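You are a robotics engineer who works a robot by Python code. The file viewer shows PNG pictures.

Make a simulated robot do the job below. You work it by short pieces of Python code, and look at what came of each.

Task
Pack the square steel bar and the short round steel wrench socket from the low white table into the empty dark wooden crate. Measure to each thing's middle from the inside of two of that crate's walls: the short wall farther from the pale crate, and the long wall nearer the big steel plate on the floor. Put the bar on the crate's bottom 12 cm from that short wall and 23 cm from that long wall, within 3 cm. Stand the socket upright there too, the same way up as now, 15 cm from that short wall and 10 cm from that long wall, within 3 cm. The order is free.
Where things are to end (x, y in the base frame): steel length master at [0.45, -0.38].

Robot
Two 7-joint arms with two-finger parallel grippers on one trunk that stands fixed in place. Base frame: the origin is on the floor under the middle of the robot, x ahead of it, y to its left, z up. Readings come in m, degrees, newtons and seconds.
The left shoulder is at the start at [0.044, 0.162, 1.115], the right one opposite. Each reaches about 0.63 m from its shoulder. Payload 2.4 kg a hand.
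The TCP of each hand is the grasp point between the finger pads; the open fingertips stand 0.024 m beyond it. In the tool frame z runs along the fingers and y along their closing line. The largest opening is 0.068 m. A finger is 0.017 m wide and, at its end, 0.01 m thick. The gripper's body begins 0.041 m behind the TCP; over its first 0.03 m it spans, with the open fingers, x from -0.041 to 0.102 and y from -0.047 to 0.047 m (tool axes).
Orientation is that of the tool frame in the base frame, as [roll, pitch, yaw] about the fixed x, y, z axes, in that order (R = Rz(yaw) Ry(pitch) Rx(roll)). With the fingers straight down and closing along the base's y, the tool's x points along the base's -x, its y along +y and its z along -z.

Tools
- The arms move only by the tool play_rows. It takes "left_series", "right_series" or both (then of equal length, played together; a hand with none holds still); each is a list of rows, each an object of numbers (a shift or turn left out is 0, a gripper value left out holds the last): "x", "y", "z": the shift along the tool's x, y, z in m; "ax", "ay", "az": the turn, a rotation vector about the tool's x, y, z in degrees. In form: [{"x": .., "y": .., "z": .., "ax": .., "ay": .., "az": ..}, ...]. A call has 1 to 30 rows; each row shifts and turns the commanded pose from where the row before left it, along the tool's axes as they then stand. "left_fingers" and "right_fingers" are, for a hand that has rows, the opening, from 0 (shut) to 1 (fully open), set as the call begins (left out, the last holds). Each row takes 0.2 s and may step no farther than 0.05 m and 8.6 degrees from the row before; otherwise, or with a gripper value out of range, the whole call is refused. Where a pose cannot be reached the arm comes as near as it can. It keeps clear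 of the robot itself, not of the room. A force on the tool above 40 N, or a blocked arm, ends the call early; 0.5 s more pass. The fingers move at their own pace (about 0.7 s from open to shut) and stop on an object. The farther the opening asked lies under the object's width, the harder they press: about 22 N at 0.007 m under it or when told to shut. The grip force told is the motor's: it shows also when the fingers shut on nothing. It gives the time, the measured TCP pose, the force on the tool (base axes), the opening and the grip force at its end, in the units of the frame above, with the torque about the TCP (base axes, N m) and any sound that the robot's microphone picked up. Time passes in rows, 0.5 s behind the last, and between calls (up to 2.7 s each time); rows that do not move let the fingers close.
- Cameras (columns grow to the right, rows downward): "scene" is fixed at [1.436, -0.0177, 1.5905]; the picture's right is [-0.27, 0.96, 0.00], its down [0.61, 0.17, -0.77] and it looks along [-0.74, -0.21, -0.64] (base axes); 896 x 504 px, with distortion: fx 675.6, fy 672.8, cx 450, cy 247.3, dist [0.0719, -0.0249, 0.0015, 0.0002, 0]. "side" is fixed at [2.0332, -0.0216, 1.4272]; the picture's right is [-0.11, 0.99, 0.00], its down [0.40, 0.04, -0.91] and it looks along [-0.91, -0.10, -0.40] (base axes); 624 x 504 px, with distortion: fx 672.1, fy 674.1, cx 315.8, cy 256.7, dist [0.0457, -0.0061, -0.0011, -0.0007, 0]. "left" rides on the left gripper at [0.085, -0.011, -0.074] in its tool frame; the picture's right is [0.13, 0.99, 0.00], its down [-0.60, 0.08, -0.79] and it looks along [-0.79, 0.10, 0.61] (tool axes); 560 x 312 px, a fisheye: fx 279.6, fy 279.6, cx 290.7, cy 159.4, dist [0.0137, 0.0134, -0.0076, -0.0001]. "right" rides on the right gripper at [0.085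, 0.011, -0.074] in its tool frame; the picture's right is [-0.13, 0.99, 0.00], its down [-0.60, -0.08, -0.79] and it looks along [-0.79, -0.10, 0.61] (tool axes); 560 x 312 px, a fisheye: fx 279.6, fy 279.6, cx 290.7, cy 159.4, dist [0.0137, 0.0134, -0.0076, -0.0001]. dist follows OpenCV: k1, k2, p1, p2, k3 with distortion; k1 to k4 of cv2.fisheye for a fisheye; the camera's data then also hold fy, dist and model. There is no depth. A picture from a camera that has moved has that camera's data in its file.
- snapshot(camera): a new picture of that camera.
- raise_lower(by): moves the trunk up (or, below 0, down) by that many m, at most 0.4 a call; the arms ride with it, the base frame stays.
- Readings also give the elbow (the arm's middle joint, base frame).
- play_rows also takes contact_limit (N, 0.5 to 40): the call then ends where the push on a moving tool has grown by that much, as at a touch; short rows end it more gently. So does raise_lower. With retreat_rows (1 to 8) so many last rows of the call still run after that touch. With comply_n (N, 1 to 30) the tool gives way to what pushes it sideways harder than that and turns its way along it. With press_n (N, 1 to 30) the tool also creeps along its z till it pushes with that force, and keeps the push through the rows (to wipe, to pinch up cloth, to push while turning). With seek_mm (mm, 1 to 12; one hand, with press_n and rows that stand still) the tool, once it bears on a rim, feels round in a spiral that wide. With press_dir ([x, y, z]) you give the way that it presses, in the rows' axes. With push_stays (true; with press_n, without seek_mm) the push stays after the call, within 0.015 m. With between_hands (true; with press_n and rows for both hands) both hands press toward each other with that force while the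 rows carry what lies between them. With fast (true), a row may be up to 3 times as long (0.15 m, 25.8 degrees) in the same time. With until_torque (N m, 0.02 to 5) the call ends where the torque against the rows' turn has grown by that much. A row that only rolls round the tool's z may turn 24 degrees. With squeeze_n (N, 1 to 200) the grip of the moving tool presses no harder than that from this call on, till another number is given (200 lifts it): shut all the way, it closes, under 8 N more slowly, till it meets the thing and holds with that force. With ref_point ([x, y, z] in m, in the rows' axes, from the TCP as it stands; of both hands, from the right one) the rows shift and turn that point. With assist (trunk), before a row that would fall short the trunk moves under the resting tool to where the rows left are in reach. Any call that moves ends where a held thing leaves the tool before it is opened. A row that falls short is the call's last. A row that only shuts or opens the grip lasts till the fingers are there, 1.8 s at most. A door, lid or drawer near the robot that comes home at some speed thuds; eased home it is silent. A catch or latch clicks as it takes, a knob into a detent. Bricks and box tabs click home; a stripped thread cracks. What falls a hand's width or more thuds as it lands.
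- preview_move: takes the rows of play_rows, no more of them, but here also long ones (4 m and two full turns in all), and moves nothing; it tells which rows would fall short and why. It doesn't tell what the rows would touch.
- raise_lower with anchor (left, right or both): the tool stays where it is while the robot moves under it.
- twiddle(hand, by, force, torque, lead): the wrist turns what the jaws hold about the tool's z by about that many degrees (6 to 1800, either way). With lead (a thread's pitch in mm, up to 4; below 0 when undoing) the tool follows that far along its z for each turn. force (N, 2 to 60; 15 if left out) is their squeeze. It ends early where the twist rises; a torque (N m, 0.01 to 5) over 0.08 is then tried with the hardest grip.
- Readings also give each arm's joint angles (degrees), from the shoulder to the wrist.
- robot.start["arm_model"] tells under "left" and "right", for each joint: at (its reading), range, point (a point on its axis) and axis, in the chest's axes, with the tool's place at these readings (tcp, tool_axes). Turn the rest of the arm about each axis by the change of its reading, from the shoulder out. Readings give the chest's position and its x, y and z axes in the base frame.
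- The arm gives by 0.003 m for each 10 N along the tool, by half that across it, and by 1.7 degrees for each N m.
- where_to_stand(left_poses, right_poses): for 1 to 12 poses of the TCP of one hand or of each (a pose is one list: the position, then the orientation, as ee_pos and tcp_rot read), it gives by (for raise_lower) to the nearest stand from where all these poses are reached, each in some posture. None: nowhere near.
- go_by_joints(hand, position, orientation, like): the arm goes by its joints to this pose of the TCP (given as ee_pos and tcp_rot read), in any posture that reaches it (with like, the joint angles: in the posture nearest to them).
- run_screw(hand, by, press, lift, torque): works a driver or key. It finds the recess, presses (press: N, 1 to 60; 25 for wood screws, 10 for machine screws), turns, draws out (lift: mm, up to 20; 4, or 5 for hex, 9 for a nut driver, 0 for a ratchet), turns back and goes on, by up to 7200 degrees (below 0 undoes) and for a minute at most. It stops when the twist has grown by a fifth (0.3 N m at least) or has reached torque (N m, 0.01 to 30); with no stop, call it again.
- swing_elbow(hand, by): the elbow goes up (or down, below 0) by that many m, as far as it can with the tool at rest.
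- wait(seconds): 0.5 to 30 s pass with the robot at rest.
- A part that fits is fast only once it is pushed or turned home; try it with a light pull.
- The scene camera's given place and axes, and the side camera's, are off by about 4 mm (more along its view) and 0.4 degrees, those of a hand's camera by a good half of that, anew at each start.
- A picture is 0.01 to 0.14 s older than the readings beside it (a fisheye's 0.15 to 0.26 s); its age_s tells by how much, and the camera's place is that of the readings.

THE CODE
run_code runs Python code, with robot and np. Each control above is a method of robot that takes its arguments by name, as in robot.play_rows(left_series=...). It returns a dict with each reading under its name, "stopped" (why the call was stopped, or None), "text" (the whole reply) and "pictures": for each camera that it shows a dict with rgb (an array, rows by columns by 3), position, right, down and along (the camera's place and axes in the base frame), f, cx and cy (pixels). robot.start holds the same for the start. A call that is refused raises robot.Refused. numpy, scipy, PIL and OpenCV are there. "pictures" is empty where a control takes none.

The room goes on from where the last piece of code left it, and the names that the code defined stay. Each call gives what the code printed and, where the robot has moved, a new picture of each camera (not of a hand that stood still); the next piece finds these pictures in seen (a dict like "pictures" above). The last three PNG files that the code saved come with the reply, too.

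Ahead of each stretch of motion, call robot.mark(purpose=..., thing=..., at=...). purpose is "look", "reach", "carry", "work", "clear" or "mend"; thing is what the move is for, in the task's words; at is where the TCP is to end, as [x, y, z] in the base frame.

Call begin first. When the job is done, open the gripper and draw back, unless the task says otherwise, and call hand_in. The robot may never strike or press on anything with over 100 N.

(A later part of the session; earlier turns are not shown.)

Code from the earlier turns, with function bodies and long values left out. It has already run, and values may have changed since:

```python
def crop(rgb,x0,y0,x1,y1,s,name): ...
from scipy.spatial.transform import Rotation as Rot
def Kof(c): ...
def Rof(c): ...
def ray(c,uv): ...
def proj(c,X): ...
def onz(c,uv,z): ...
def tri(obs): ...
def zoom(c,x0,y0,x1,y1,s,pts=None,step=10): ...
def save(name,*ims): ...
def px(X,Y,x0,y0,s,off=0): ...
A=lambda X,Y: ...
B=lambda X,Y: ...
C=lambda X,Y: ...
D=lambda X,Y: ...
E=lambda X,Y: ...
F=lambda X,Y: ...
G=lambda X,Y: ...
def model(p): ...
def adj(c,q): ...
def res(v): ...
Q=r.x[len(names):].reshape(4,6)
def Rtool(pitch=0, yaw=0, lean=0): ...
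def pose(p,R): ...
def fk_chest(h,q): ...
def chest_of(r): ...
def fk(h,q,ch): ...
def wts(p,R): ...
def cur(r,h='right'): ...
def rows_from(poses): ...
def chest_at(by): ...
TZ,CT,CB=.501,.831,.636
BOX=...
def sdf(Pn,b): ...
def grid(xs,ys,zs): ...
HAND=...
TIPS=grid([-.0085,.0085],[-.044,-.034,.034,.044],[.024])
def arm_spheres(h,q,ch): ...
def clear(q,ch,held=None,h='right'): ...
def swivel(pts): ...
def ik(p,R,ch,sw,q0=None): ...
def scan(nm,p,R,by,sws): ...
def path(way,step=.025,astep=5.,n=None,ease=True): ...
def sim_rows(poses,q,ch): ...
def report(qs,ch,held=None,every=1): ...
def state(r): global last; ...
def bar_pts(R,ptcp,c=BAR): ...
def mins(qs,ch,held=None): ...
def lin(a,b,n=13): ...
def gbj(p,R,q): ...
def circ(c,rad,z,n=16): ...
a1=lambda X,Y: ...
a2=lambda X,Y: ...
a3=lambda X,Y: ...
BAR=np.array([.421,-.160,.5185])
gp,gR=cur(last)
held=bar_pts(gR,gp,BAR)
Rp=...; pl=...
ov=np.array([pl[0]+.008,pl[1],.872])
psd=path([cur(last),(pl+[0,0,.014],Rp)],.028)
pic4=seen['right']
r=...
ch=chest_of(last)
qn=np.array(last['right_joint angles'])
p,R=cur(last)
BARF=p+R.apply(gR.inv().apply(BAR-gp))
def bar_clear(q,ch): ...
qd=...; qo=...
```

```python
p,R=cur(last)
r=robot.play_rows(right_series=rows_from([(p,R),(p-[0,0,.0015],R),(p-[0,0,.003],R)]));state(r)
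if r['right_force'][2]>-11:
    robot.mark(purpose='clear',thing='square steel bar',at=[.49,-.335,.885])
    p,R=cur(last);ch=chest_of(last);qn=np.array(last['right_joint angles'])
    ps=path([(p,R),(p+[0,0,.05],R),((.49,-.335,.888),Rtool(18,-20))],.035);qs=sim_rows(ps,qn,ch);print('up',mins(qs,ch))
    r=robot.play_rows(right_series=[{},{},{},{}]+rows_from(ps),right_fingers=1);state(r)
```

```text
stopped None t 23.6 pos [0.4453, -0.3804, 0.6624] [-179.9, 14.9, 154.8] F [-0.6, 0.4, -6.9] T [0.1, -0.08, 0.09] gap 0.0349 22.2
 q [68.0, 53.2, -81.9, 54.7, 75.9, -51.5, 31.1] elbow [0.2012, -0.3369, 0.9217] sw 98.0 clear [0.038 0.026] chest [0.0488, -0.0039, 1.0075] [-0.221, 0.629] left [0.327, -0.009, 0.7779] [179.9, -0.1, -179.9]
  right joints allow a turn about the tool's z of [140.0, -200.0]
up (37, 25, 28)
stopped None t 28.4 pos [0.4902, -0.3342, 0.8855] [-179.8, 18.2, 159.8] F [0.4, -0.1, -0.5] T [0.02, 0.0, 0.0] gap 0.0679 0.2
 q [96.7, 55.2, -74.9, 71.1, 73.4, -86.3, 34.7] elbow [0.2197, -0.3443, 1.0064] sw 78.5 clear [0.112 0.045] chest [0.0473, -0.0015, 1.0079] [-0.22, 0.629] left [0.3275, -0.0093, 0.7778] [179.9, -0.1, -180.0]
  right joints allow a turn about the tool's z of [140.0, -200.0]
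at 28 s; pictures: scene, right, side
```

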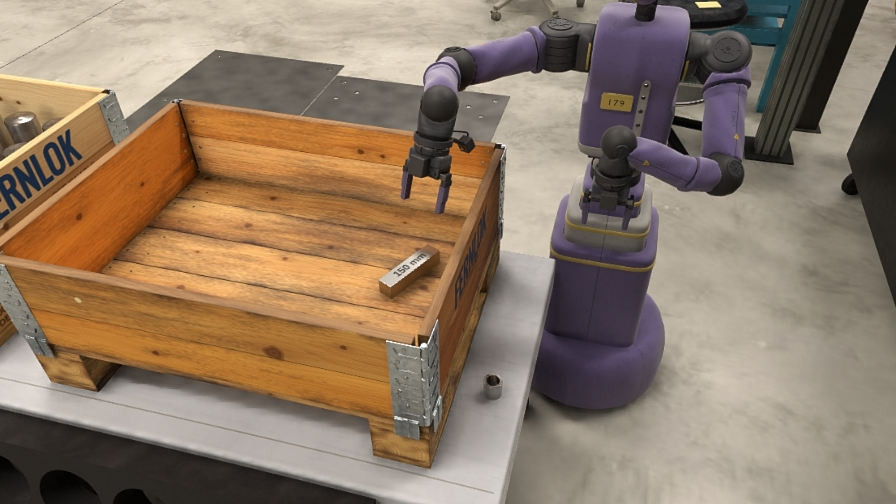

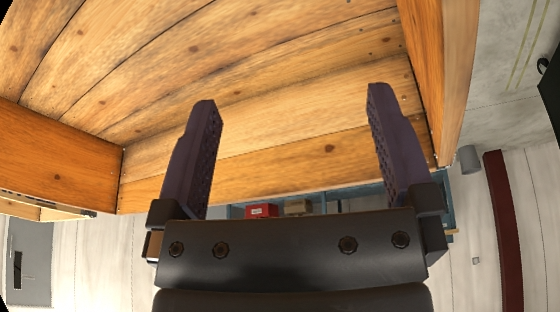

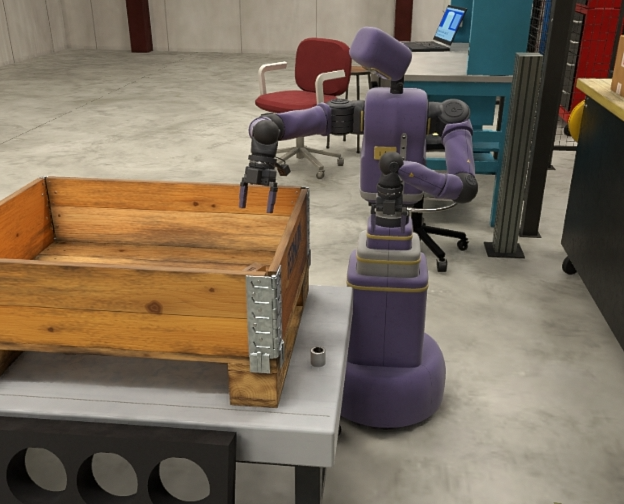

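```python
ch=chest_of(last);qn=np.array(last['right_joint angles']);Rs0=Rtool(20)
e=np.array([.555,-.160,.848]);qe,ok=ik(e,Rs0,ch,-14);m=mins(lin(qn,qe,21),ch);print(ok,qe.round(),m)
def sim_trunk(q,p,R,b0,b1):
    out=[]
    for b in np.linspace(b0,b1,6):
        c=chest_at(b);q=sim_rows([None,(p+[0,0,b-b0],R)],q,c)[-1];out.append((round(b,2),q.round().astype(int).tolist(),mins([q],c)))
    return q,out
q2,o=sim_trunk(qe,e,Rs0,-.11,-.325);print(*o,sep='\n')
assert ok and min(m[:2])>=18
robot.mark(purpose='reach',thing='short round steel wrench socket',at=[.592,-.1695,.529])
r=gbj(e,Rs0,qe);state(r)
```

```text
True [ 75.  -6.  13.  53. -13. -97.  -6.] (74, 21, 16)
(np.float64(-0.11), [75, -6, 13, 55, -13, -97, -6], (82, 29, 16))
(np.float64(-0.15), [74, -7, 12, 60, -13, -100, -7], (53, 26, 14))
(np.float64(-0.2), [73, -7, 12, 65, -13, -103, -8], (38, 26, 12))
(np.float64(-0.24), [73, -8, 12, 70, -14, -105, -8], (37, 26, 9))
(np.float64(-0.28), [73, -8, 11, 74, -14, -108, -9], (37, 26, 7))
(np.float64(-0.32), [73, -9, 11, 78, -14, -110, -9], (37, 26, 5))
stopped None t 30.9 pos [0.5558, -0.1601, 0.8479] [179.9, 20.2, -179.8] F [-0.7, 0.5, -0.2] T [-0.02, 0.01, 0.0] gap 0.0679 0.1
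 q [73.6, -6.8, 12.6, 56.2, -13.5, -98.0, -6.8] elbow [0.2864, -0.1405, 0.923] sw -14.2 clear [0.086 0.033] chest [0.0475, -0.0005, 1.0081] [-0.22, 0.629] left [0.3274, -0.0089, 0.7779] [179.9, -0.1, -180.0]
at 31 s; pictures: scene, right, side
```

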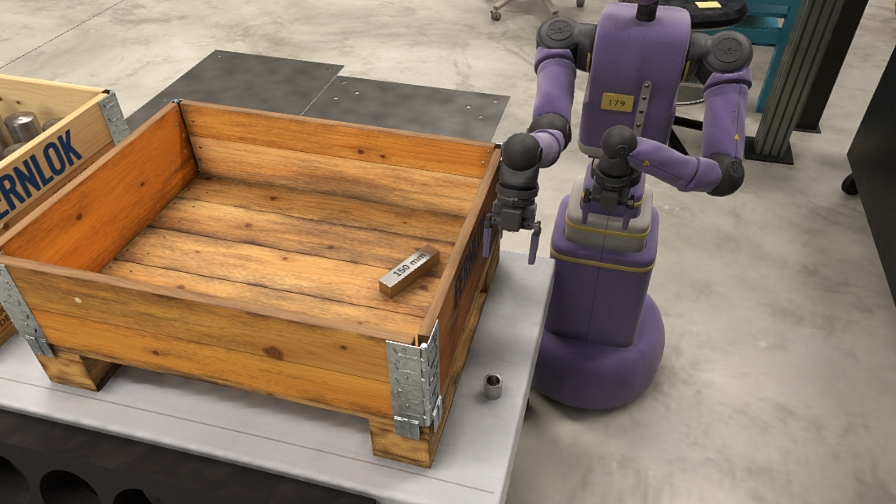

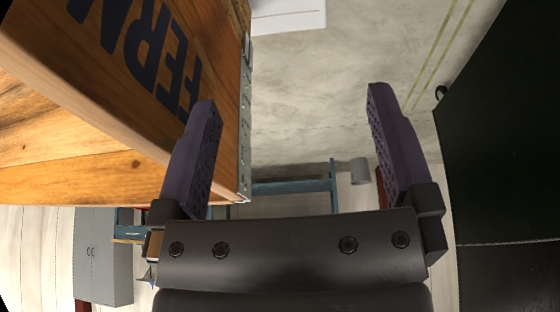

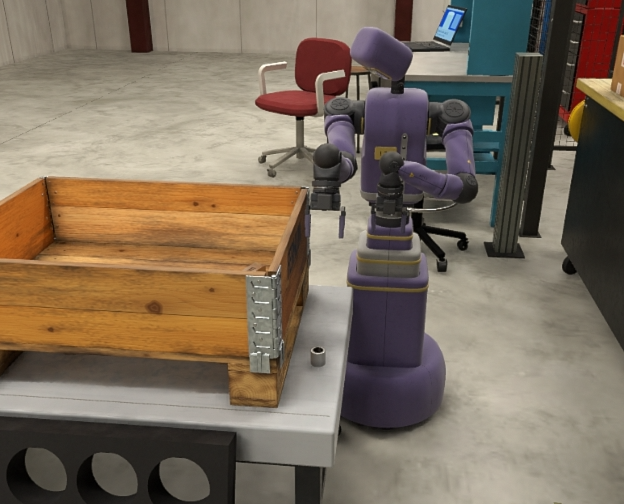

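```python
r=robot.raise_lower(by=-.21);state(r)
ch=chest_of(last);qn=np.array(last['right_joint angles']);print(ch)
pic5=robot.snapshot(camera='right')['pictures']['right']
save('a.png',zoom(pic5,240,0,350,110,8,proj(pic5,np.r_[circ((.596,-.1695),.018,.537),circ((.596,-.1695),.018,.501)])))
gs=np.array([.5935,-.1695,.529])
ps=path([cur(last),(gs-Rs0.apply([0,0,.05]),Rs0),(gs,Rs0)],.015);qs=sim_rows(ps,qn,ch);report(qs,ch,every=3)
print(robot.preview_move(right_series=rows_from(ps))['text'])
```

```text
stopped None t 34.0 pos [0.5544, -0.1596, 0.6383] [-180.0, 19.7, -179.8] F [0.0, 0.3, 0.6] T [0.0, -0.02, -0.04] gap 0.0679 0.1
 q [74.8, -9.1, 10.7, 81.7, -14.5, -112.5, -10.1] elbow [0.3161, -0.1302, 0.6725] sw -13.9 clear [0.039 0.029] chest [0.0981, -0.0002, 0.7959] [-0.01, 0.839] left [0.3264, -0.0071, 0.5668] [179.8, -0.2, -180.0]
(array([ 9.810e-02, -2.000e-04,  7.959e-01]), array([[ 9.256e-01,  0.000e+00,  3.784e-01],
       [ 1.000e-04,  1.000e+00, -3.000e-04],
       [-3.784e-01,  4.000e-04,  9.256e-01]]))
0 [ 0.552 -0.158  0.641] q [  75   -9   11   82  -14 -112  -10] sw -14 arm 39 hand 29 z [ 0.34 -0.   -0.94]
3 [ 0.564 -0.166  0.611] q [  73   -8   12   76  -13 -105  -10] sw -14 arm 32 hand 21 z [ 0.34  0.   -0.94]
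6 [ 0.578 -0.169  0.57 ] q [ 72  -7  13  66 -12 -95  -9] sw -14 arm 28 hand 17 z [ 0.34 -0.   -0.94]
9 [ 0.592 -0.169  0.534] q [ 74  -5  14  54 -12 -84  -8] sw -14 arm 28 hand 17 z [ 0.34 -0.   -0.94]
10 [ 0.593 -0.169  0.529] q [ 74  -5  14  52 -11 -82  -8] sw -14 arm 28 hand 17 z [ 0.34 -0.   -0.94]
every row is in reach
at 34 s; pictures: scene, right, left, side, a.png
```

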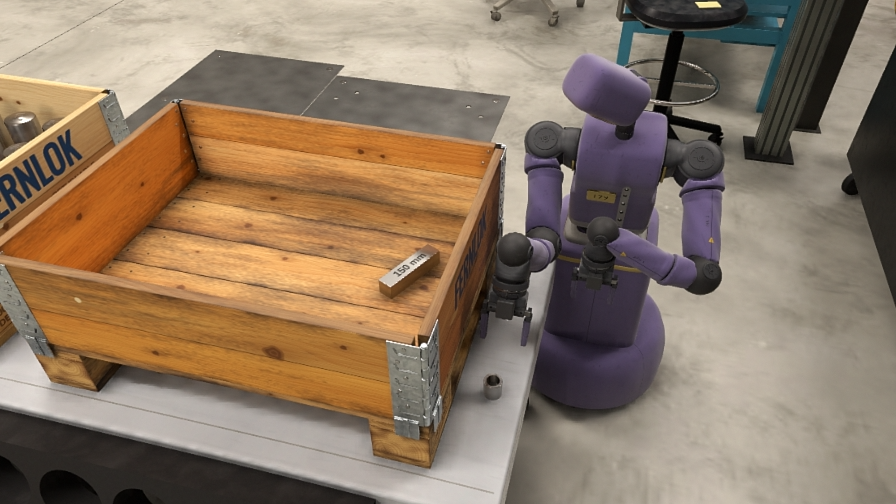

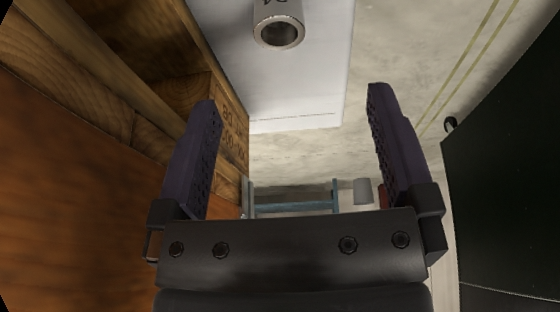

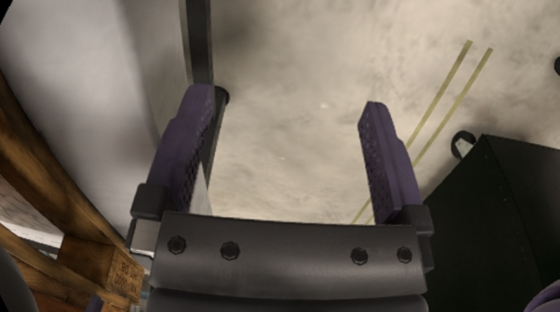

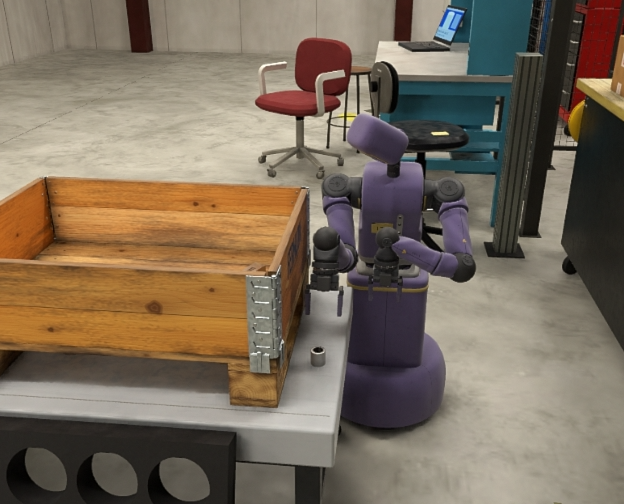

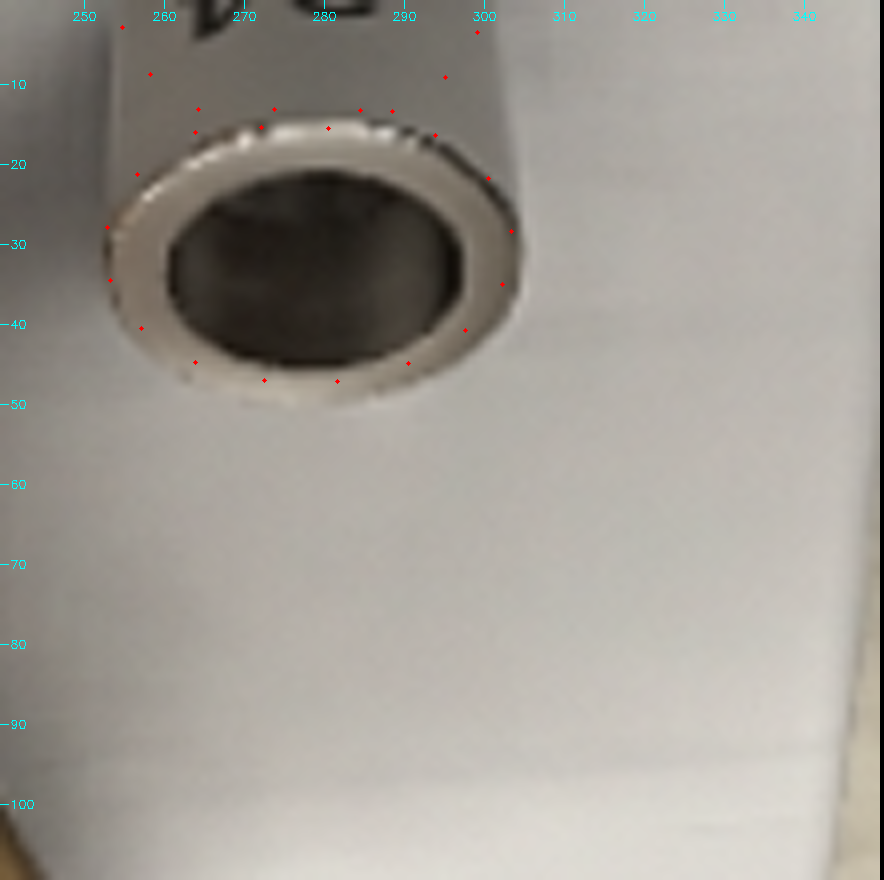

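```python
SOCK=np.array([.5965,-.169,.519]);gs=np.array([.5935,-.169,.5295])
ps=path([cur(last),(gs-Rs0.apply([0,0,.05]),Rs0),(gs,Rs0)],.016)
r=robot.play_rows(right_series=rows_from(ps));state(r)
if r['stopped'] is None and np.linalg.norm(r['right_force'])<5 and np.linalg.norm(cur(r)[0]-gs)<.004:
    r=robot.play_rows(right_series=[{}],right_fingers=0);state(r)
```

```text
stopped None t 36.5 pos [0.5945, -0.1687, 0.5282] [179.6, 20.4, 179.6] F [-0.4, 0.5, -1.2] T [-0.02, 0.01, 0.0] gap 0.0679 0.2
 q [73.0, -5.4, 13.3, 54.0, -11.3, -83.1, -7.2] elbow [0.3139, -0.1446, 0.6607] sw -14.0 clear [0.031 0.02 ] chest [0.0982, -0.0003, 0.7958] [-0.01, 0.839] left [0.3277, -0.0076, 0.5688] [179.8, -0.2, -180.0]
  right joints allow a turn about the tool's z of [190.0, -190.0]
stopped None t 37.8 pos [0.5944, -0.1689, 0.5281] [-179.9, 20.3, 179.7] F [-0.3, 0.6, 0.5] T [-0.03, 0.0, -0.01] gap 0.0 17.2
 q [73.0, -5.4, 13.1, 54.1, -11.5, -83.1, -7.1] elbow [0.3139, -0.1446, 0.6607] sw -13.9 clear [0.031 0.019] chest [0.0982, -0.0003, 0.7958] [-0.01, 0.839] left [0.3277, -0.0076, 0.5688] [179.8, -0.2, -180.0]
  left_mean force [0.22, -0.05, 0.09]
  right_mean force [-0.11, 0.06, 0.08]
  right joints allow a turn about the tool's z of [190.0, -190.0]
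at 38 s; pictures: scene, right, side
```

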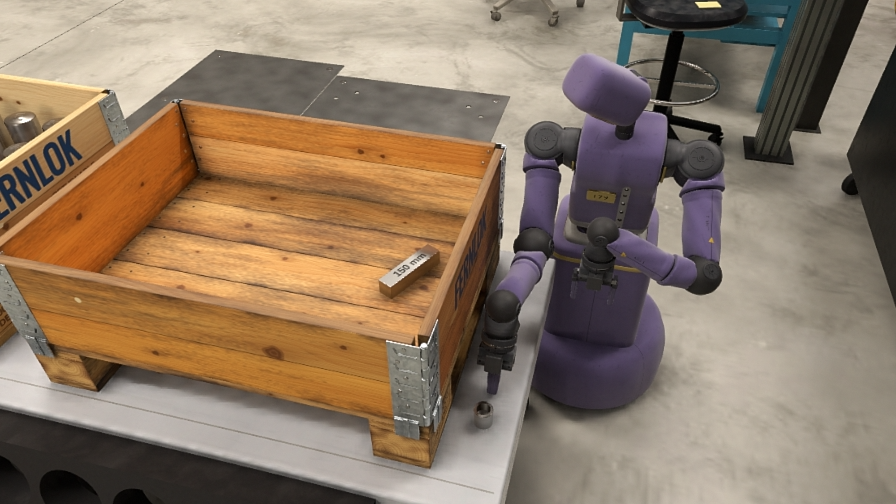

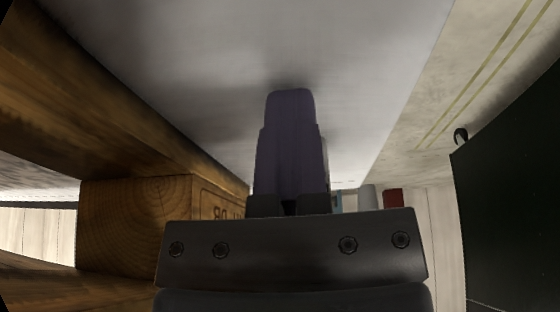

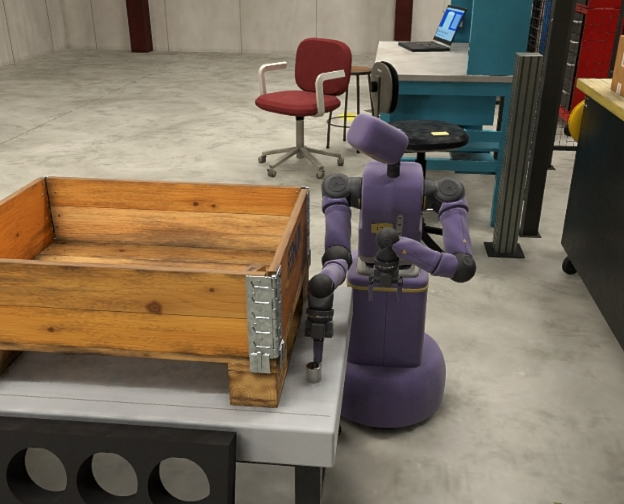

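```python
print(last['text']);print(list(last['pictures'].keys()))
s2=adj(robot.snapshot(camera='scene')['pictures']['scene'],Q[0]);d2=adj(robot.snapshot(camera='side')['pictures']['side'],Q[1]);l2=robot.snapshot(camera='left')['pictures']['left'];r2=robot.snapshot(camera='right')['pictures']['right']
p,R=cur(last);FT=R.apply(grid([-.0085,.0085],[-.01,.01],[.024]))+p
old=np.r_[circ(SOCK,.0185,.501),FT]
save('a.png',zoom(s2,460,350,525,440,10,proj(s2,old)),zoom(d2,295,325,340,390,14,proj(d2,old)))
save('b.png',zoom(l2,0,150,200,312,5,proj(l2,old)),zoom(r2,220,60,380,220,5,proj(r2,old)))
```

```text
t: 37.8
left_ee_pos: [0.3277, -0.0076, 0.5688]
left_tcp_rot: [179.8, -0.2, -180.0]
left_force: [0.0, 0.1, -0.2]
left_mean force: [0.22, -0.05, 0.09]
left_wrist_torque: [0.01, -0.06, 0.03]
left_finger_gap: 0.0678
left_finger_force: 0.1
left_joint angles: [73.9, 14.1, -67.9, 119.6, 60.6, -115.8, 91.4]
left_elbow: [0.3039, 0.1984, 0.6533]
right_ee_pos: [0.5944, -0.1689, 0.5281]
right_tcp_rot: [-179.9, 20.3, 179.7]
right_force: [-0.3, 0.6, 0.5]
right_mean force: [-0.11, 0.06, 0.08]
right_wrist_torque: [-0.03, 0.0, -0.01]
right_finger_gap: 0.0
right_finger_force: 17.2
right_joint angles: [73.0, -5.4, 13.1, 54.1, -11.5, -83.1, -7.1]
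right_elbow: [0.3139, -0.1446, 0.6607]
right joints allow a turn about the tool's z of: [190.0, -190.0]
trunk travel left (down, up): [-0.01, 0.839]
chest position: [0.0982, -0.0003, 0.7958]
chest axes: [[0.9255, 0.0002, -0.3787], [0.0, 1.0, 0.0005], [0.3787, -0.0004, 0.9255]]
[]
at 38 s; pictures: a.png, b.png
```

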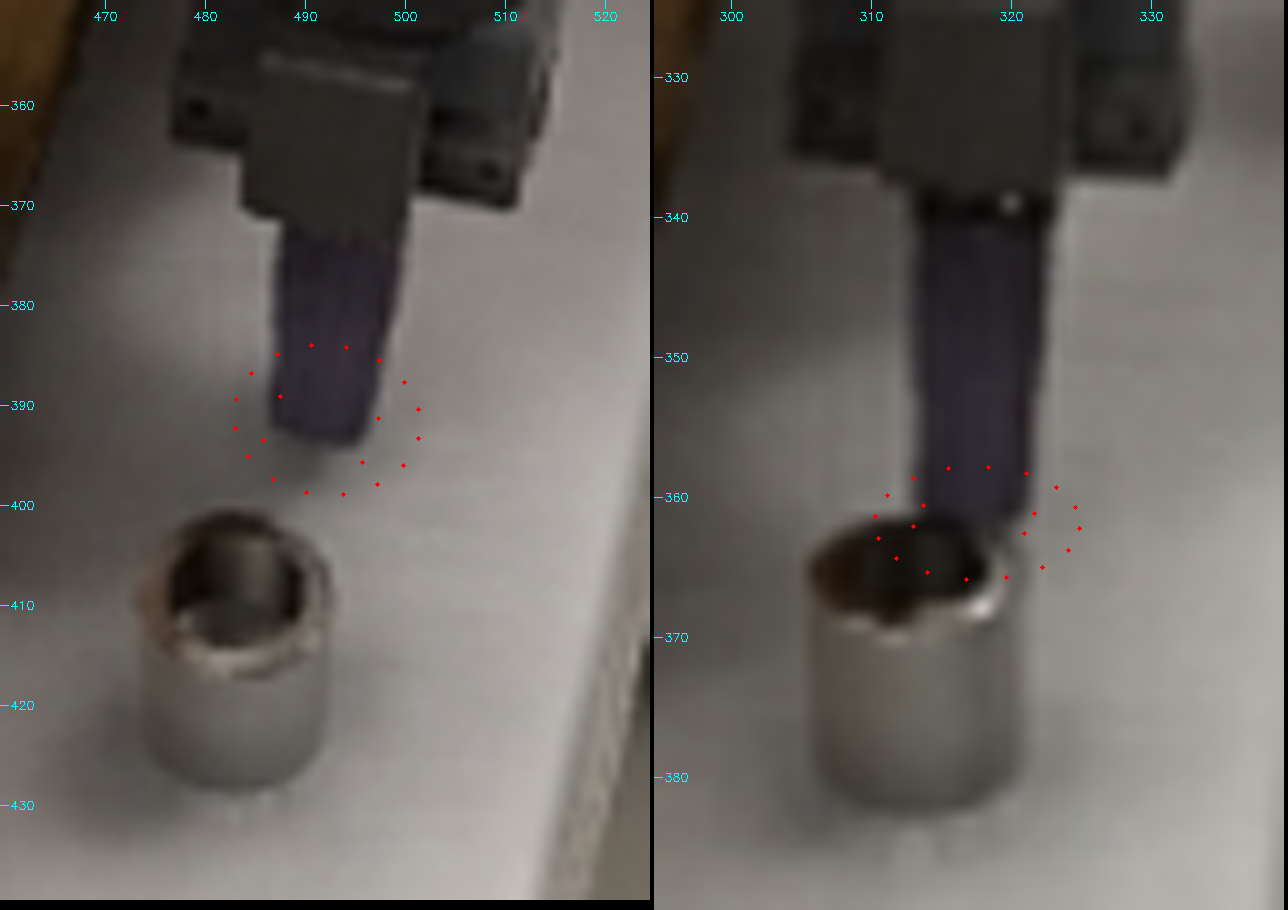

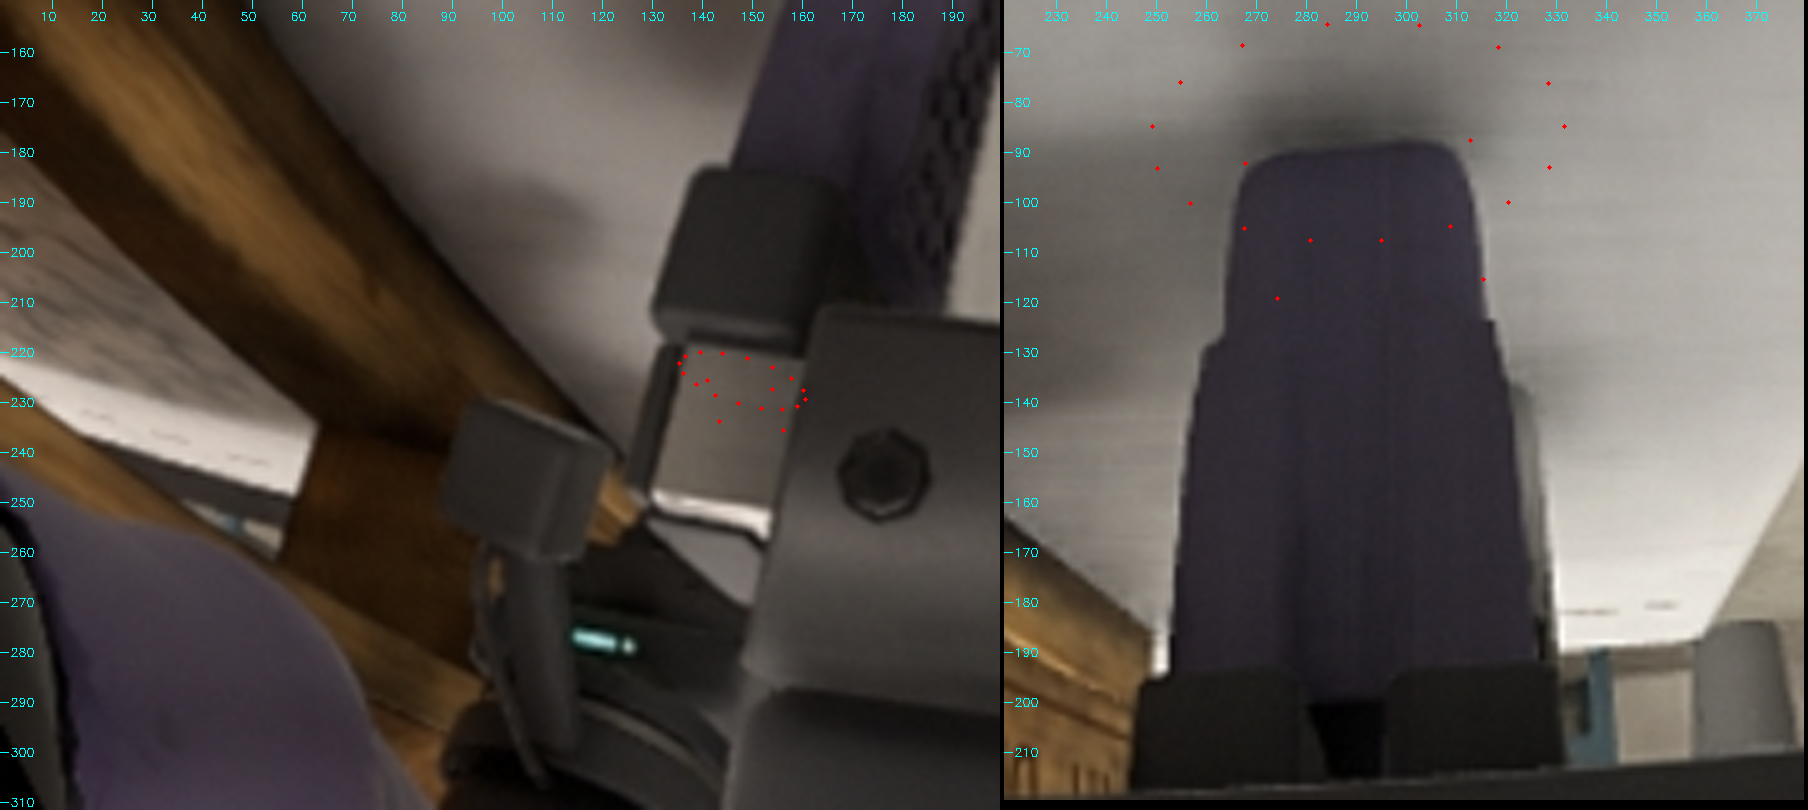

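```python
u1=px(236,594,460,350,10);u2=px(915,579,295,325,14,654)
print(onz(s2,u1,.537),onz(d2,u2,.537),tri([(s2,u1),(d2,u2)]))
print('old',onz(s2,A(185,765),.537),onz(d2,B(897,662),.537))
print('front base',onz(s2,px(228,792,460,350,10),.501),onz(d2,px(912,812,295,325,14,654),.501),'old',onz(s2,A(178,920),.501),onz(d2,B(895,846),.501))
ch=chest_of(last);qn=np.array(last['right_joint angles']);print(fk('right',qn,ch)[0][1])
S2=(onz(s2,u1,.537)+onz(d2,u2,.537))/2
for pit in[30,35,38,40,42,45,50,55,60]:
    R=Rtool(pit);o=[]
    for dep in[.006,.012,.015]:
        g=np.array([S2[0],S2[1],.521])-R.apply([0,0,dep])
        w=g-R.apply([0,0,.166]);dist=np.linalg.norm(w-fk('right',qn,ch)[0][1])
        t=robot.preview_move(right_series=rows_from([cur(last),(g,R)]))['text']
        o.append((dep,g.round(3).tolist(),round(dist,3),'cam z %.3f'%(g+R.apply([.085,.011,-.074]))[2],t[:130]))
    print(pit,*o,sep='\n   ')
```

```text
[ 0.66847159 -0.17190524  0.537     ] [ 0.67093101 -0.1720463   0.537     ] (array([ 0.6662, -0.1724,  0.5339]), array([-0. , -0. ,  0.1,  0. ]))
old [ 0.59724688 -0.16920769  0.537     ] [ 0.5973826  -0.16931871  0.537     ]
front base [ 0.68665873 -0.16836724  0.501     ] [ 0.68735198 -0.17066092  0.501     ] old [ 0.61600138 -0.16563795  0.501     ] [ 0.61721298 -0.1675202   0.501     ]
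[ 0.11293707 -0.16069694  0.79003003]
30
   (0.006, [0.667, -0.172, 0.526], np.float64(0.486), 'cam z 0.548', 'right hand would fall short: row 1 (row 1: the arm is stretched; short by 0.034 m and 4.0 degrees; no clear posture reaches the la')
   (0.012, [0.664, -0.172, 0.531], np.float64(0.482), 'cam z 0.553', 'right hand would fall short: row 1 (row 1: the arm is stretched; short by 0.029 m and 4.0 degrees; no clear posture reaches the la')
   (0.015, [0.662, -0.172, 0.534], np.float64(0.48), 'cam z 0.556', 'right hand would fall short: row 1 (row 1: the arm is stretched; short by 0.027 m and 4.0 degrees; no clear posture reaches the la')
35
   (0.006, [0.666, -0.172, 0.526], np.float64(0.476), 'cam z 0.538', 'right hand would fall short: row 1 (row 1: the arm is stretched; short by 0.023 m and 5.0 degrees; no clear posture reaches the la')
   (0.012, [0.663, -0.172, 0.531], np.float64(0.471), 'cam z 0.543', 'right hand would fall short: row 1 (row 1: the arm is stretched; short by 0.016 m and 3.0 degrees; no clear posture reaches the la')
   (0.015, [0.661, -0.172, 0.533], np.float64(0.469), 'cam z 0.545', 'right hand would fall short: row 1 (row 1: the arm is stretched; short by 0.011 m and 2.0 degrees; no clear posture reaches the la')
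38
   (0.006, [0.666, -0.172, 0.526], np.float64(0.47), 'cam z 0.532', 'right hand would fall short: row 1 (row 1: the arm is stretched; short by 0.013 m and 3.0 degrees; no clear posture reaches the la')
   (0.012, [0.662, -0.172, 0.53], np.float64(0.465), 'cam z 0.536', 'every row is in reach')
   (0.015, [0.66, -0.172, 0.533], np.float64(0.463), 'cam z 0.539', 'every row is in reach')
40
   (0.006, [0.666, -0.172, 0.526], np.float64(0.467), 'cam z 0.528', 'right hand would fall short: row 1 (row 1: the arm is stretched; short by 0.007 m and 2.0 degrees; no clear posture reaches the la')
   (0.012, [0.662, -0.172, 0.53], np.float64(0.462), 'cam z 0.532', 'every row is in reach')
   (0.015, [0.66, -0.172, 0.532], np.float64(0.459), 'cam z 0.535', 'every row is in reach')
42
   (0.006, [0.666, -0.172, 0.525], np.float64(0.464), 'cam z 0.524', 'every row is in reach')
   (0.012, [0.662, -0.172, 0.53], np.float64(0.459), 'cam z 0.528', 'every row is in reach')
   (0.015, [0.66, -0.172, 0.532], np.float64(0.456), 'cam z 0.530', 'every row is in reach')
45
   (0.006, [0.665, -0.172, 0.525], np.float64(0.46), 'cam z 0.517', 'every row is in reach')
   (0.012, [0.661, -0.172, 0.529], np.float64(0.454), 'cam z 0.522', 'every row is in reach')
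   (0.015, [0.659, -0.172, 0.532], np.float64(0.452), 'cam z 0.524', 'every row is in reach')
50
   (0.006, [0.665, -0.172, 0.525], np.float64(0.454), 'cam z 0.507', 'every row is in reach')
   (0.012, [0.661, -0.172, 0.529], np.float64(0.448), 'cam z 0.511', 'every row is in reach')
   (0.015, [0.658, -0.172, 0.531], np.float64(0.445), 'cam z 0.513', 'every row is in reach')
55
   (0.006, [0.665, -0.172, 0.524], np.float64(0.45), 'cam z 0.497', 'every row is in reach')
   (0.012, [0.66, -0.172, 0.528], np.float64(0.444), 'cam z 0.501', 'every row is in reach')
   (0.015, [0.657, -0.172, 0.53], np.float64(0.441), 'cam z 0.502', 'every row is in reach')
60
   (0.006, [0.665, -0.172, 0.524], np.float64(0.447), 'cam z 0.487', 'every row is in reach')
   (0.012, [0.659, -0.172, 0.527], np.float64(0.441), 'cam z 0.490', 'every row is in reach')
   (0.015, [0.657, -0.172, 0.528], np.float64(0.438), 'cam z 0.492', 'every row is in reach')
at 38 s; pictures: scene, side
```

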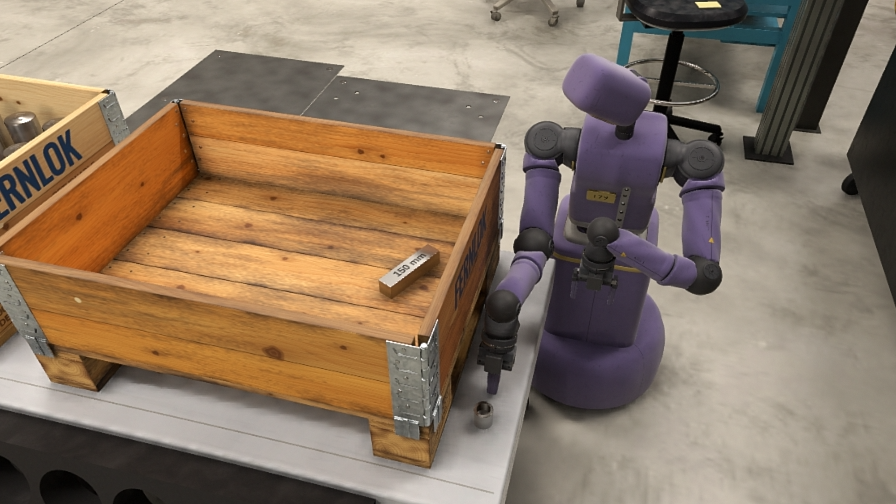

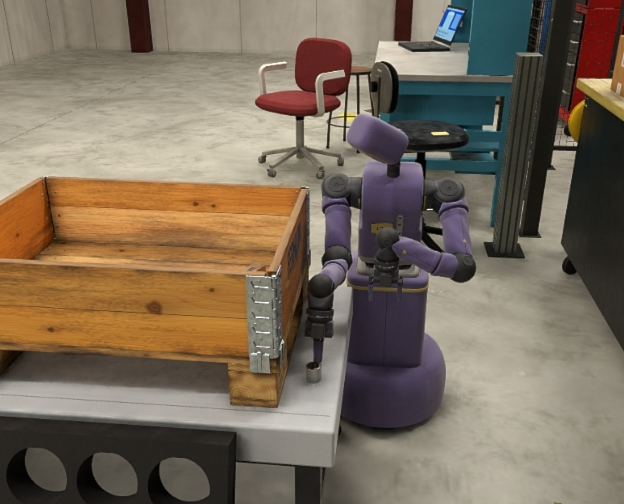

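```python
cp=np.array([.085,.011,-.074]);cR=np.array([[-.13,.99,0],[-.60,-.08,-.79],[-.79,-.10,.61]])
CAMB=grid([-.015,.015],[-.014,.014],[.002,-.026])@cR+cp
p,R=cur(last)
save('a.png',zoom(l2,60,200,180,312,8,proj(l2,R.apply(CAMB)+p)))
HAND=np.r_[grid([-.041,0,.03],[-.035,0,.035],[-.041,-.08]),grid([-.012,.012],[-.047,.047],[-.06,-.03,0]),CAMB,grid([.07],[-.003,.025],[-.11])]
def chest_at(by):
    x=np.interp(by,[-.33,-.32,-.11,0,.1],[.101,.098,.047,.028,.015]);th=np.interp(by,[-.33,-.32,-.11,0,.1],[.40,.388,.175,.101,.05])
    return np.array([x,-.0018,1.1179+by]),Rot.from_euler('y',th).as_matrix()
CB=.634;BOX['pallet'][1][2]=CB
def parts(q,c):
    C,r,p,R=arm_spheres('right',q,c);H=np.r_[HAND,TIPS]@R.T+p
    return [int(1000*v) for v in[(sdf(C,BOX['short'])-r).min(),(sdf(C,BOX['near'])-r).min(),sdf(H,BOX['short']).min(),sdf(H,BOX['near']).min(),bar_clear(q,c)]]
for tgt in[(.318,-.407),(.322,-.419)]:
  for by in[.02,-.01,-.05]:
    c2=chest_at(by)
    for yaw in[-80,-90,-100,-110]:
        o=[]
        for sw in[110,125,138]:
            Rs=Rtool(37,yaw);t=np.array([*tgt,CB+.0195])-Rs.apply([0,0,.015])
            q,ok=ik(t,Rs,c2,sw,[60,50,-110,60,60,-45,120])
            o.append((sw,parts(q,c2),int(q[3])) if ok else None)
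        print(tgt,by,yaw,o)
```

```text
(0.318, -0.407) 0.02 -80 [(110, [9, 10, 1, 44, 19], 42), (125, [9, 18, 1, 44, 19], 42), (138, [9, 22, 1, 44, 19], 42)]
(0.318, -0.407) 0.02 -90 [(110, [7, 21, 0, 52, 16], 29), (125, [7, 27, 0, 52, 16], 29), (138, [7, 32, 0, 52, 16], 29)]
(0.318, -0.407) 0.02 -100 [None, None, None]
(0.318, -0.407) 0.02 -110 [None, None, None]
(0.318, -0.407) -0.01 -80 [(110, [9, 6, 1, 44, 19], 61), (125, [9, 18, 1, 44, 19], 61), (138, [9, 25, 1, 44, 19], 61)]
(0.318, -0.407) -0.01 -90 [(110, [8, 18, 0, 52, 16], 54), (125, [8, 29, 0, 52, 16], 54), (138, [8, 38, 0, 52, 16], 54)]
(0.318, -0.407) -0.01 -100 [(110, [9, 31, 2, 53, 16], 44), (125, [9, 40, 2, 53, 16], 44), (138, [9, 48, 2, 53, 16], 44)]
(0.318, -0.407) -0.01 -110 [(110, [10, 39, 9, 54, 11], 26), (125, [10, 47, 9, 54, 11], 26), (138, [9, 53, 9, 54, 11], 26)]
(0.318, -0.407) -0.05 -80 [(110, [9, 1, 1, 44, 19], 78), (125, [9, 16, 1, 44, 19], 78), (138, [9, 26, 1, 44, 19], 78)]
(0.318, -0.407) -0.05 -90 [(110, [8, 14, 0, 52, 16], 72), (125, [8, 28, 0, 52, 16], 72), (138, [8, 40, 0, 52, 16], 72)]
(0.318, -0.407) -0.05 -100 [(110, [9, 26, 2, 53, 16], 66), (125, [9, 41, 2, 53, 16], 65), (138, [9, 52, 2, 53, 16], 65)]
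(0.318, -0.407) -0.05 -110 [(110, [14, 35, 9, 54, 11], 57), (125, [14, 50, 9, 54, 11], 57), (138, [14, 62, 9, 54, 11], 57)]
(0.322, -0.419) 0.02 -80 [(110, [21, 12, 13, 48, 20], 36), (125, [21, 19, 13, 48, 20], 36), (138, [21, 24, 13, 48, 20], 36)]
(0.322, -0.419) 0.02 -90 [None, None, None]
(0.322, -0.419) 0.02 -100 [None, None, None]
(0.322, -0.419) 0.02 -110 [None, None, None]
(0.322, -0.419) -0.01 -80 [(110, [21, 8, 13, 48, 20], 57), (125, [21, 19, 13, 48, 20], 57), (138, [21, 26, 13, 48, 20], 57)]
(0.322, -0.419) -0.01 -90 [(110, [20, 20, 12, 56, 19], 49), (125, [20, 30, 12, 56, 19], 49), (138, [20, 38, 12, 56, 19], 49)]
(0.322, -0.419) -0.01 -100 [(110, [21, 32, 14, 57, 13], 37), (125, [21, 41, 14, 57, 13], 37), (138, [21, 47, 14, 57, 13], 37)]
(0.322, -0.419) -0.01 -110 [None, None, None]
(0.322, -0.419) -0.05 -80 [(110, [21, 2, 13, 48, 20], 75), (125, [21, 17, 13, 48, 20], 75), (138, [21, 28, 13, 48, 20], 75)]
(0.322, -0.419) -0.05 -90 [(110, [20, 16, 12, 56, 19], 69), (125, [20, 29, 12, 56, 19], 69), (138, [20, 41, 12, 56, 19], 69)]
(0.322, -0.419) -0.05 -100 [(110, [21, 26, 14, 57, 13], 62), (125, [21, 42, 14, 57, 13], 62), (138, [21, 52, 14, 57, 13], 62)]
(0.322, -0.419) -0.05 -110 [(110, [26, 36, 21, 58, 14], 52), (125, [26, 50, 21, 58, 14], 52), (138, [26, 62, 21, 58, 14], 52)]
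at 38 s; pictures: a.png
```

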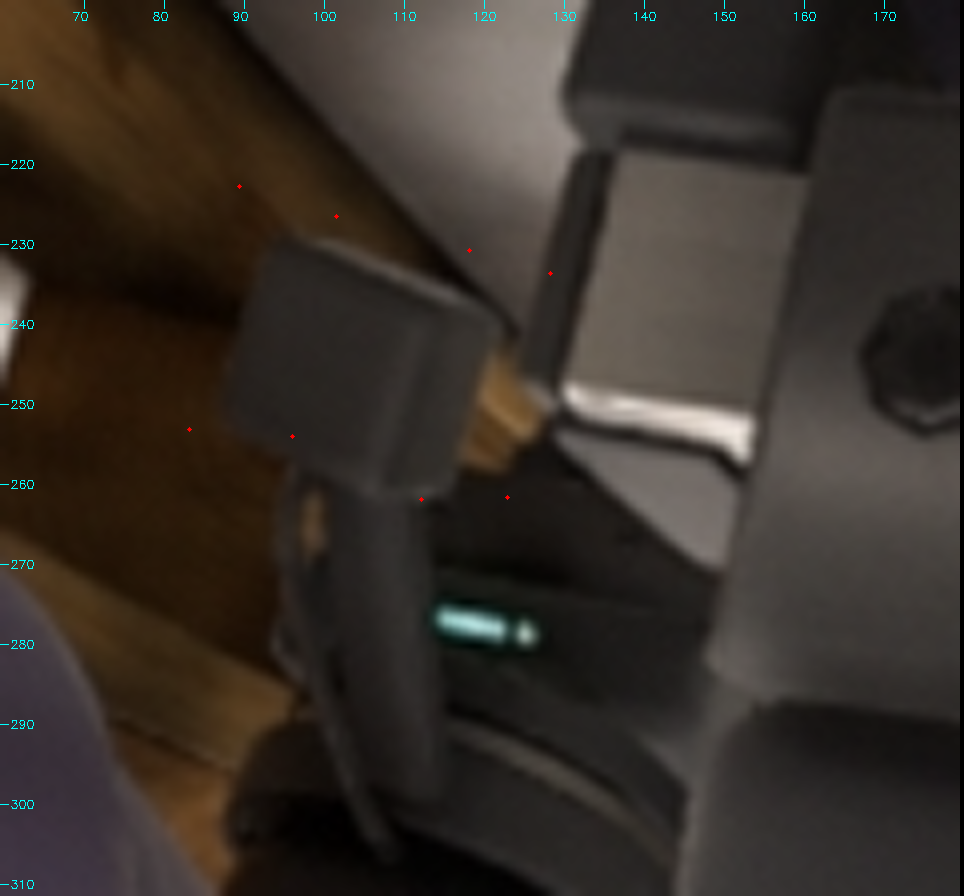

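```python
SOCK=np.array([.668,-.172,.519]);Rs1=Rtool(40);gs=np.array([.668,-.172,.521])-Rs1.apply([0,0,.013])
c2=chest_at(-.05);Rs=Rtool(40,-110);t=np.array([.315,-.418,CB+.02])-Rs.apply([0,0,.013]);q,ok=ik(t,Rs,c2,120,[60,50,-110,60,60,-45,120]);print(ok,q.round(),parts(q,c2),clear(q,c2))
assert ok and min(parts(q,c2))>=14
ch=chest_of(last);qn=np.array(last['right_joint angles']);p,R=cur(last)
pre=gs-Rs1.apply([0,0,.045])
ps=path([(p,R),((.603,-.17,.549),Rtool(28)),(pre,Rs1)],.012,3.5);qs=sim_rows(ps+path([(pre,Rs1),(gs,Rs1)],.012)[1:],qn,ch);report(qs,ch,every=2)
t=robot.preview_move(right_series=rows_from(ps+[(gs,Rs1)]))['text'];print(t);assert t.startswith('every') and min(mins(qs,ch)[:2])>=12
robot.mark(purpose='mend',thing='short round steel wrench socket',at=[float(round(a,3)) for a in gs])
r=robot.play_rows(right_series=rows_from(ps),right_fingers=1);state(r)
pic6=robot.snapshot(camera='right')['pictures']['right']
save('a.png',zoom(pic6,220,40,370,190,6,proj(pic6,np.r_[circ(SOCK,.0185,.537),circ(SOCK,.0185,.501)])))
```

```text
True [  63.   45. -107.   54.   58.  -70.  142.] [19, 40, 20, 51, 14] (np.float64(0.01990089441424317), np.float64(0.01582996705708717))
0 [ 0.592 -0.168  0.531] q [ 73  -5  13  54 -12 -83  -7] sw -14 arm 31 hand 19 z [ 0.35 -0.01 -0.94]
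2 [ 0.597 -0.169  0.538] q [ 72  -5  13  57 -11 -82  -8] sw -14 arm 29 hand 18 z [ 0.4  -0.   -0.92]
4 [ 0.607 -0.17   0.553] q [ 70  -6  13  62 -10 -79  -9] sw -14 arm 28 hand 17 z [ 0.5  -0.   -0.86]
6 [ 0.621 -0.171  0.563] q [ 70  -6  13  63  -9 -73  -9] sw -14 arm 27 hand 16 z [ 0.6 -0.  -0.8]
8 [ 0.631 -0.172  0.565] q [ 70  -6  13  61  -8 -68 -10] sw -14 arm 26 hand 15 z [ 0.64  0.   -0.77]
10 [ 0.638 -0.172  0.557] q [ 72  -5  14  55  -8 -64  -9] sw -14 arm 26 hand 15 z [ 0.64  0.   -0.77]
12 [ 0.652 -0.172  0.54 ] q [ 77  -3  14  40  -8 -55  -8] sw -14 arm 26 hand 15 z [ 0.64  0.   -0.77]
14 [ 0.66  -0.172  0.531] q [ 83  -2  14  27  -9 -47  -6] sw -13 arm 26 hand 15 z [ 0.64  0.   -0.77]
every row is in reach
stopped None t 39.8 pos [0.6312, -0.1714, 0.5673] [179.8, 39.9, -179.8] F [0.1, 0.4, -0.3] T [0.03, 0.01, -0.01] gap 0.0678 0.1
 q [69.5, -6.0, 13.1, 63.3, -7.7, -69.4, -9.7] elbow [0.3044, -0.1455, 0.6496] sw -13.9 clear [0.028 0.017] chest [0.0982, -0.0003, 0.7958] [-0.01, 0.839] left [0.3277, -0.0076, 0.5688] [179.8, -0.2, -180.0]
  right joints allow a turn about the tool's z of [90.0, -210.0]
at 40 s; pictures: scene, right, side, a.png
```

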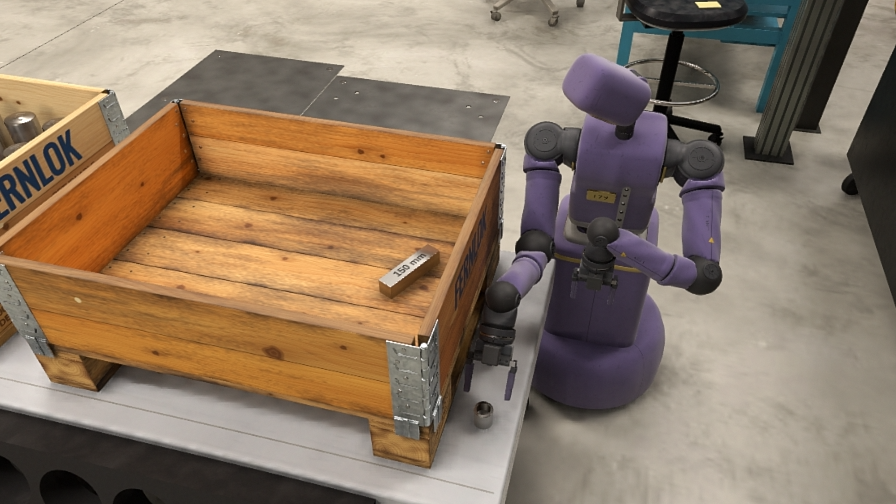

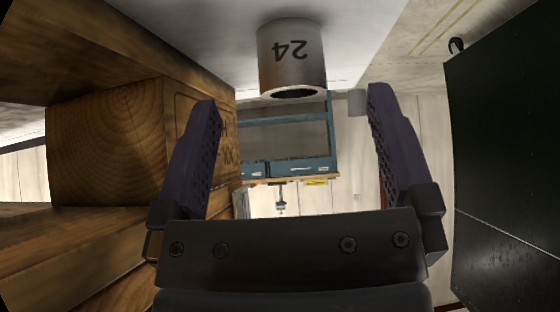

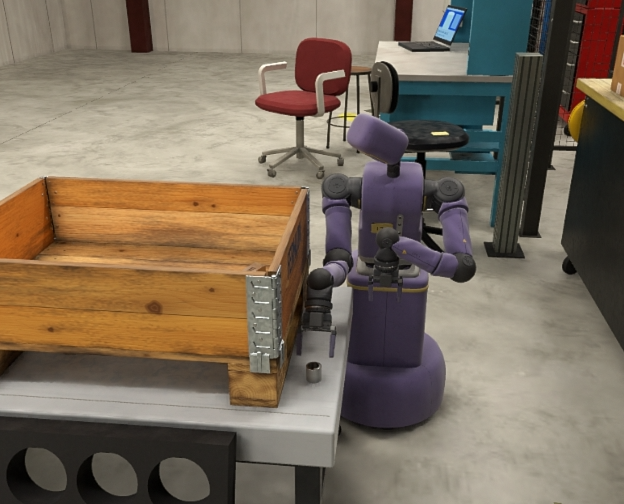

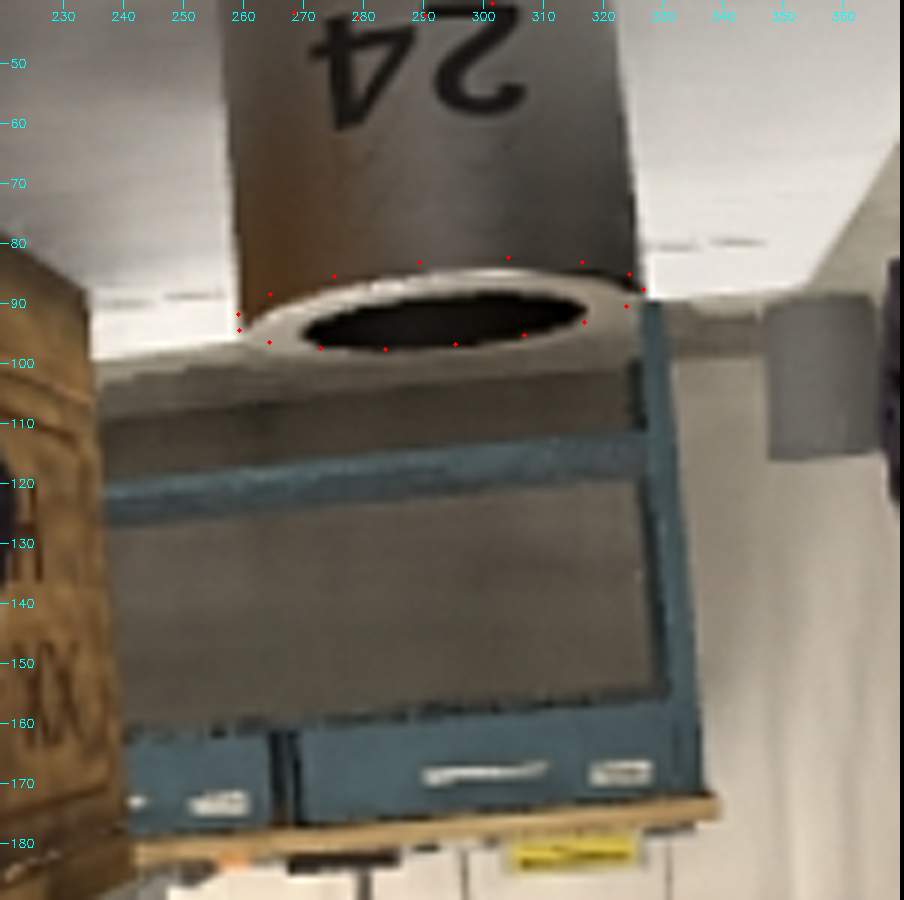

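```python
p,R=cur(last)
ps=path([(p,R),(gs+[.0005,0,.0005],Rs1)],.011)
r=robot.play_rows(right_series=rows_from(ps));state(r)
pic7=robot.snapshot(camera='right')['pictures']['right'];s3=adj(robot.snapshot(camera='scene')['pictures']['scene'],Q[0])
MPs=np.r_[circ(SOCK,.0185,.538),circ(SOCK,.0185,.501)]
save('a.png',zoom(pic7,190,60,400,220,4,proj(pic7,MPs),20),zoom(s3,450,370,520,445,9,proj(s3,MPs)))
```

```text
stopped None t 42.5 pos [0.6596, -0.1734, 0.5288] [179.9, 39.8, 179.6] F [-0.2, 0.7, 0.4] T [-0.01, -0.02, -0.01] gap 0.0678 0.0
 q [80.4, -2.3, 13.2, 32.3, -8.3, -50.0, -6.2] elbow [0.3263, -0.1606, 0.6848] sw -12.9 clear [0.027 0.016] chest [0.0984, -0.0003, 0.7958] [-0.01, 0.839] left [0.3277, -0.0076, 0.5687] [179.8, -0.2, -180.0]
  right joints allow a turn about the tool's z of [190.0, -180.0]
at 43 s; pictures: scene, right, side, a.png
```

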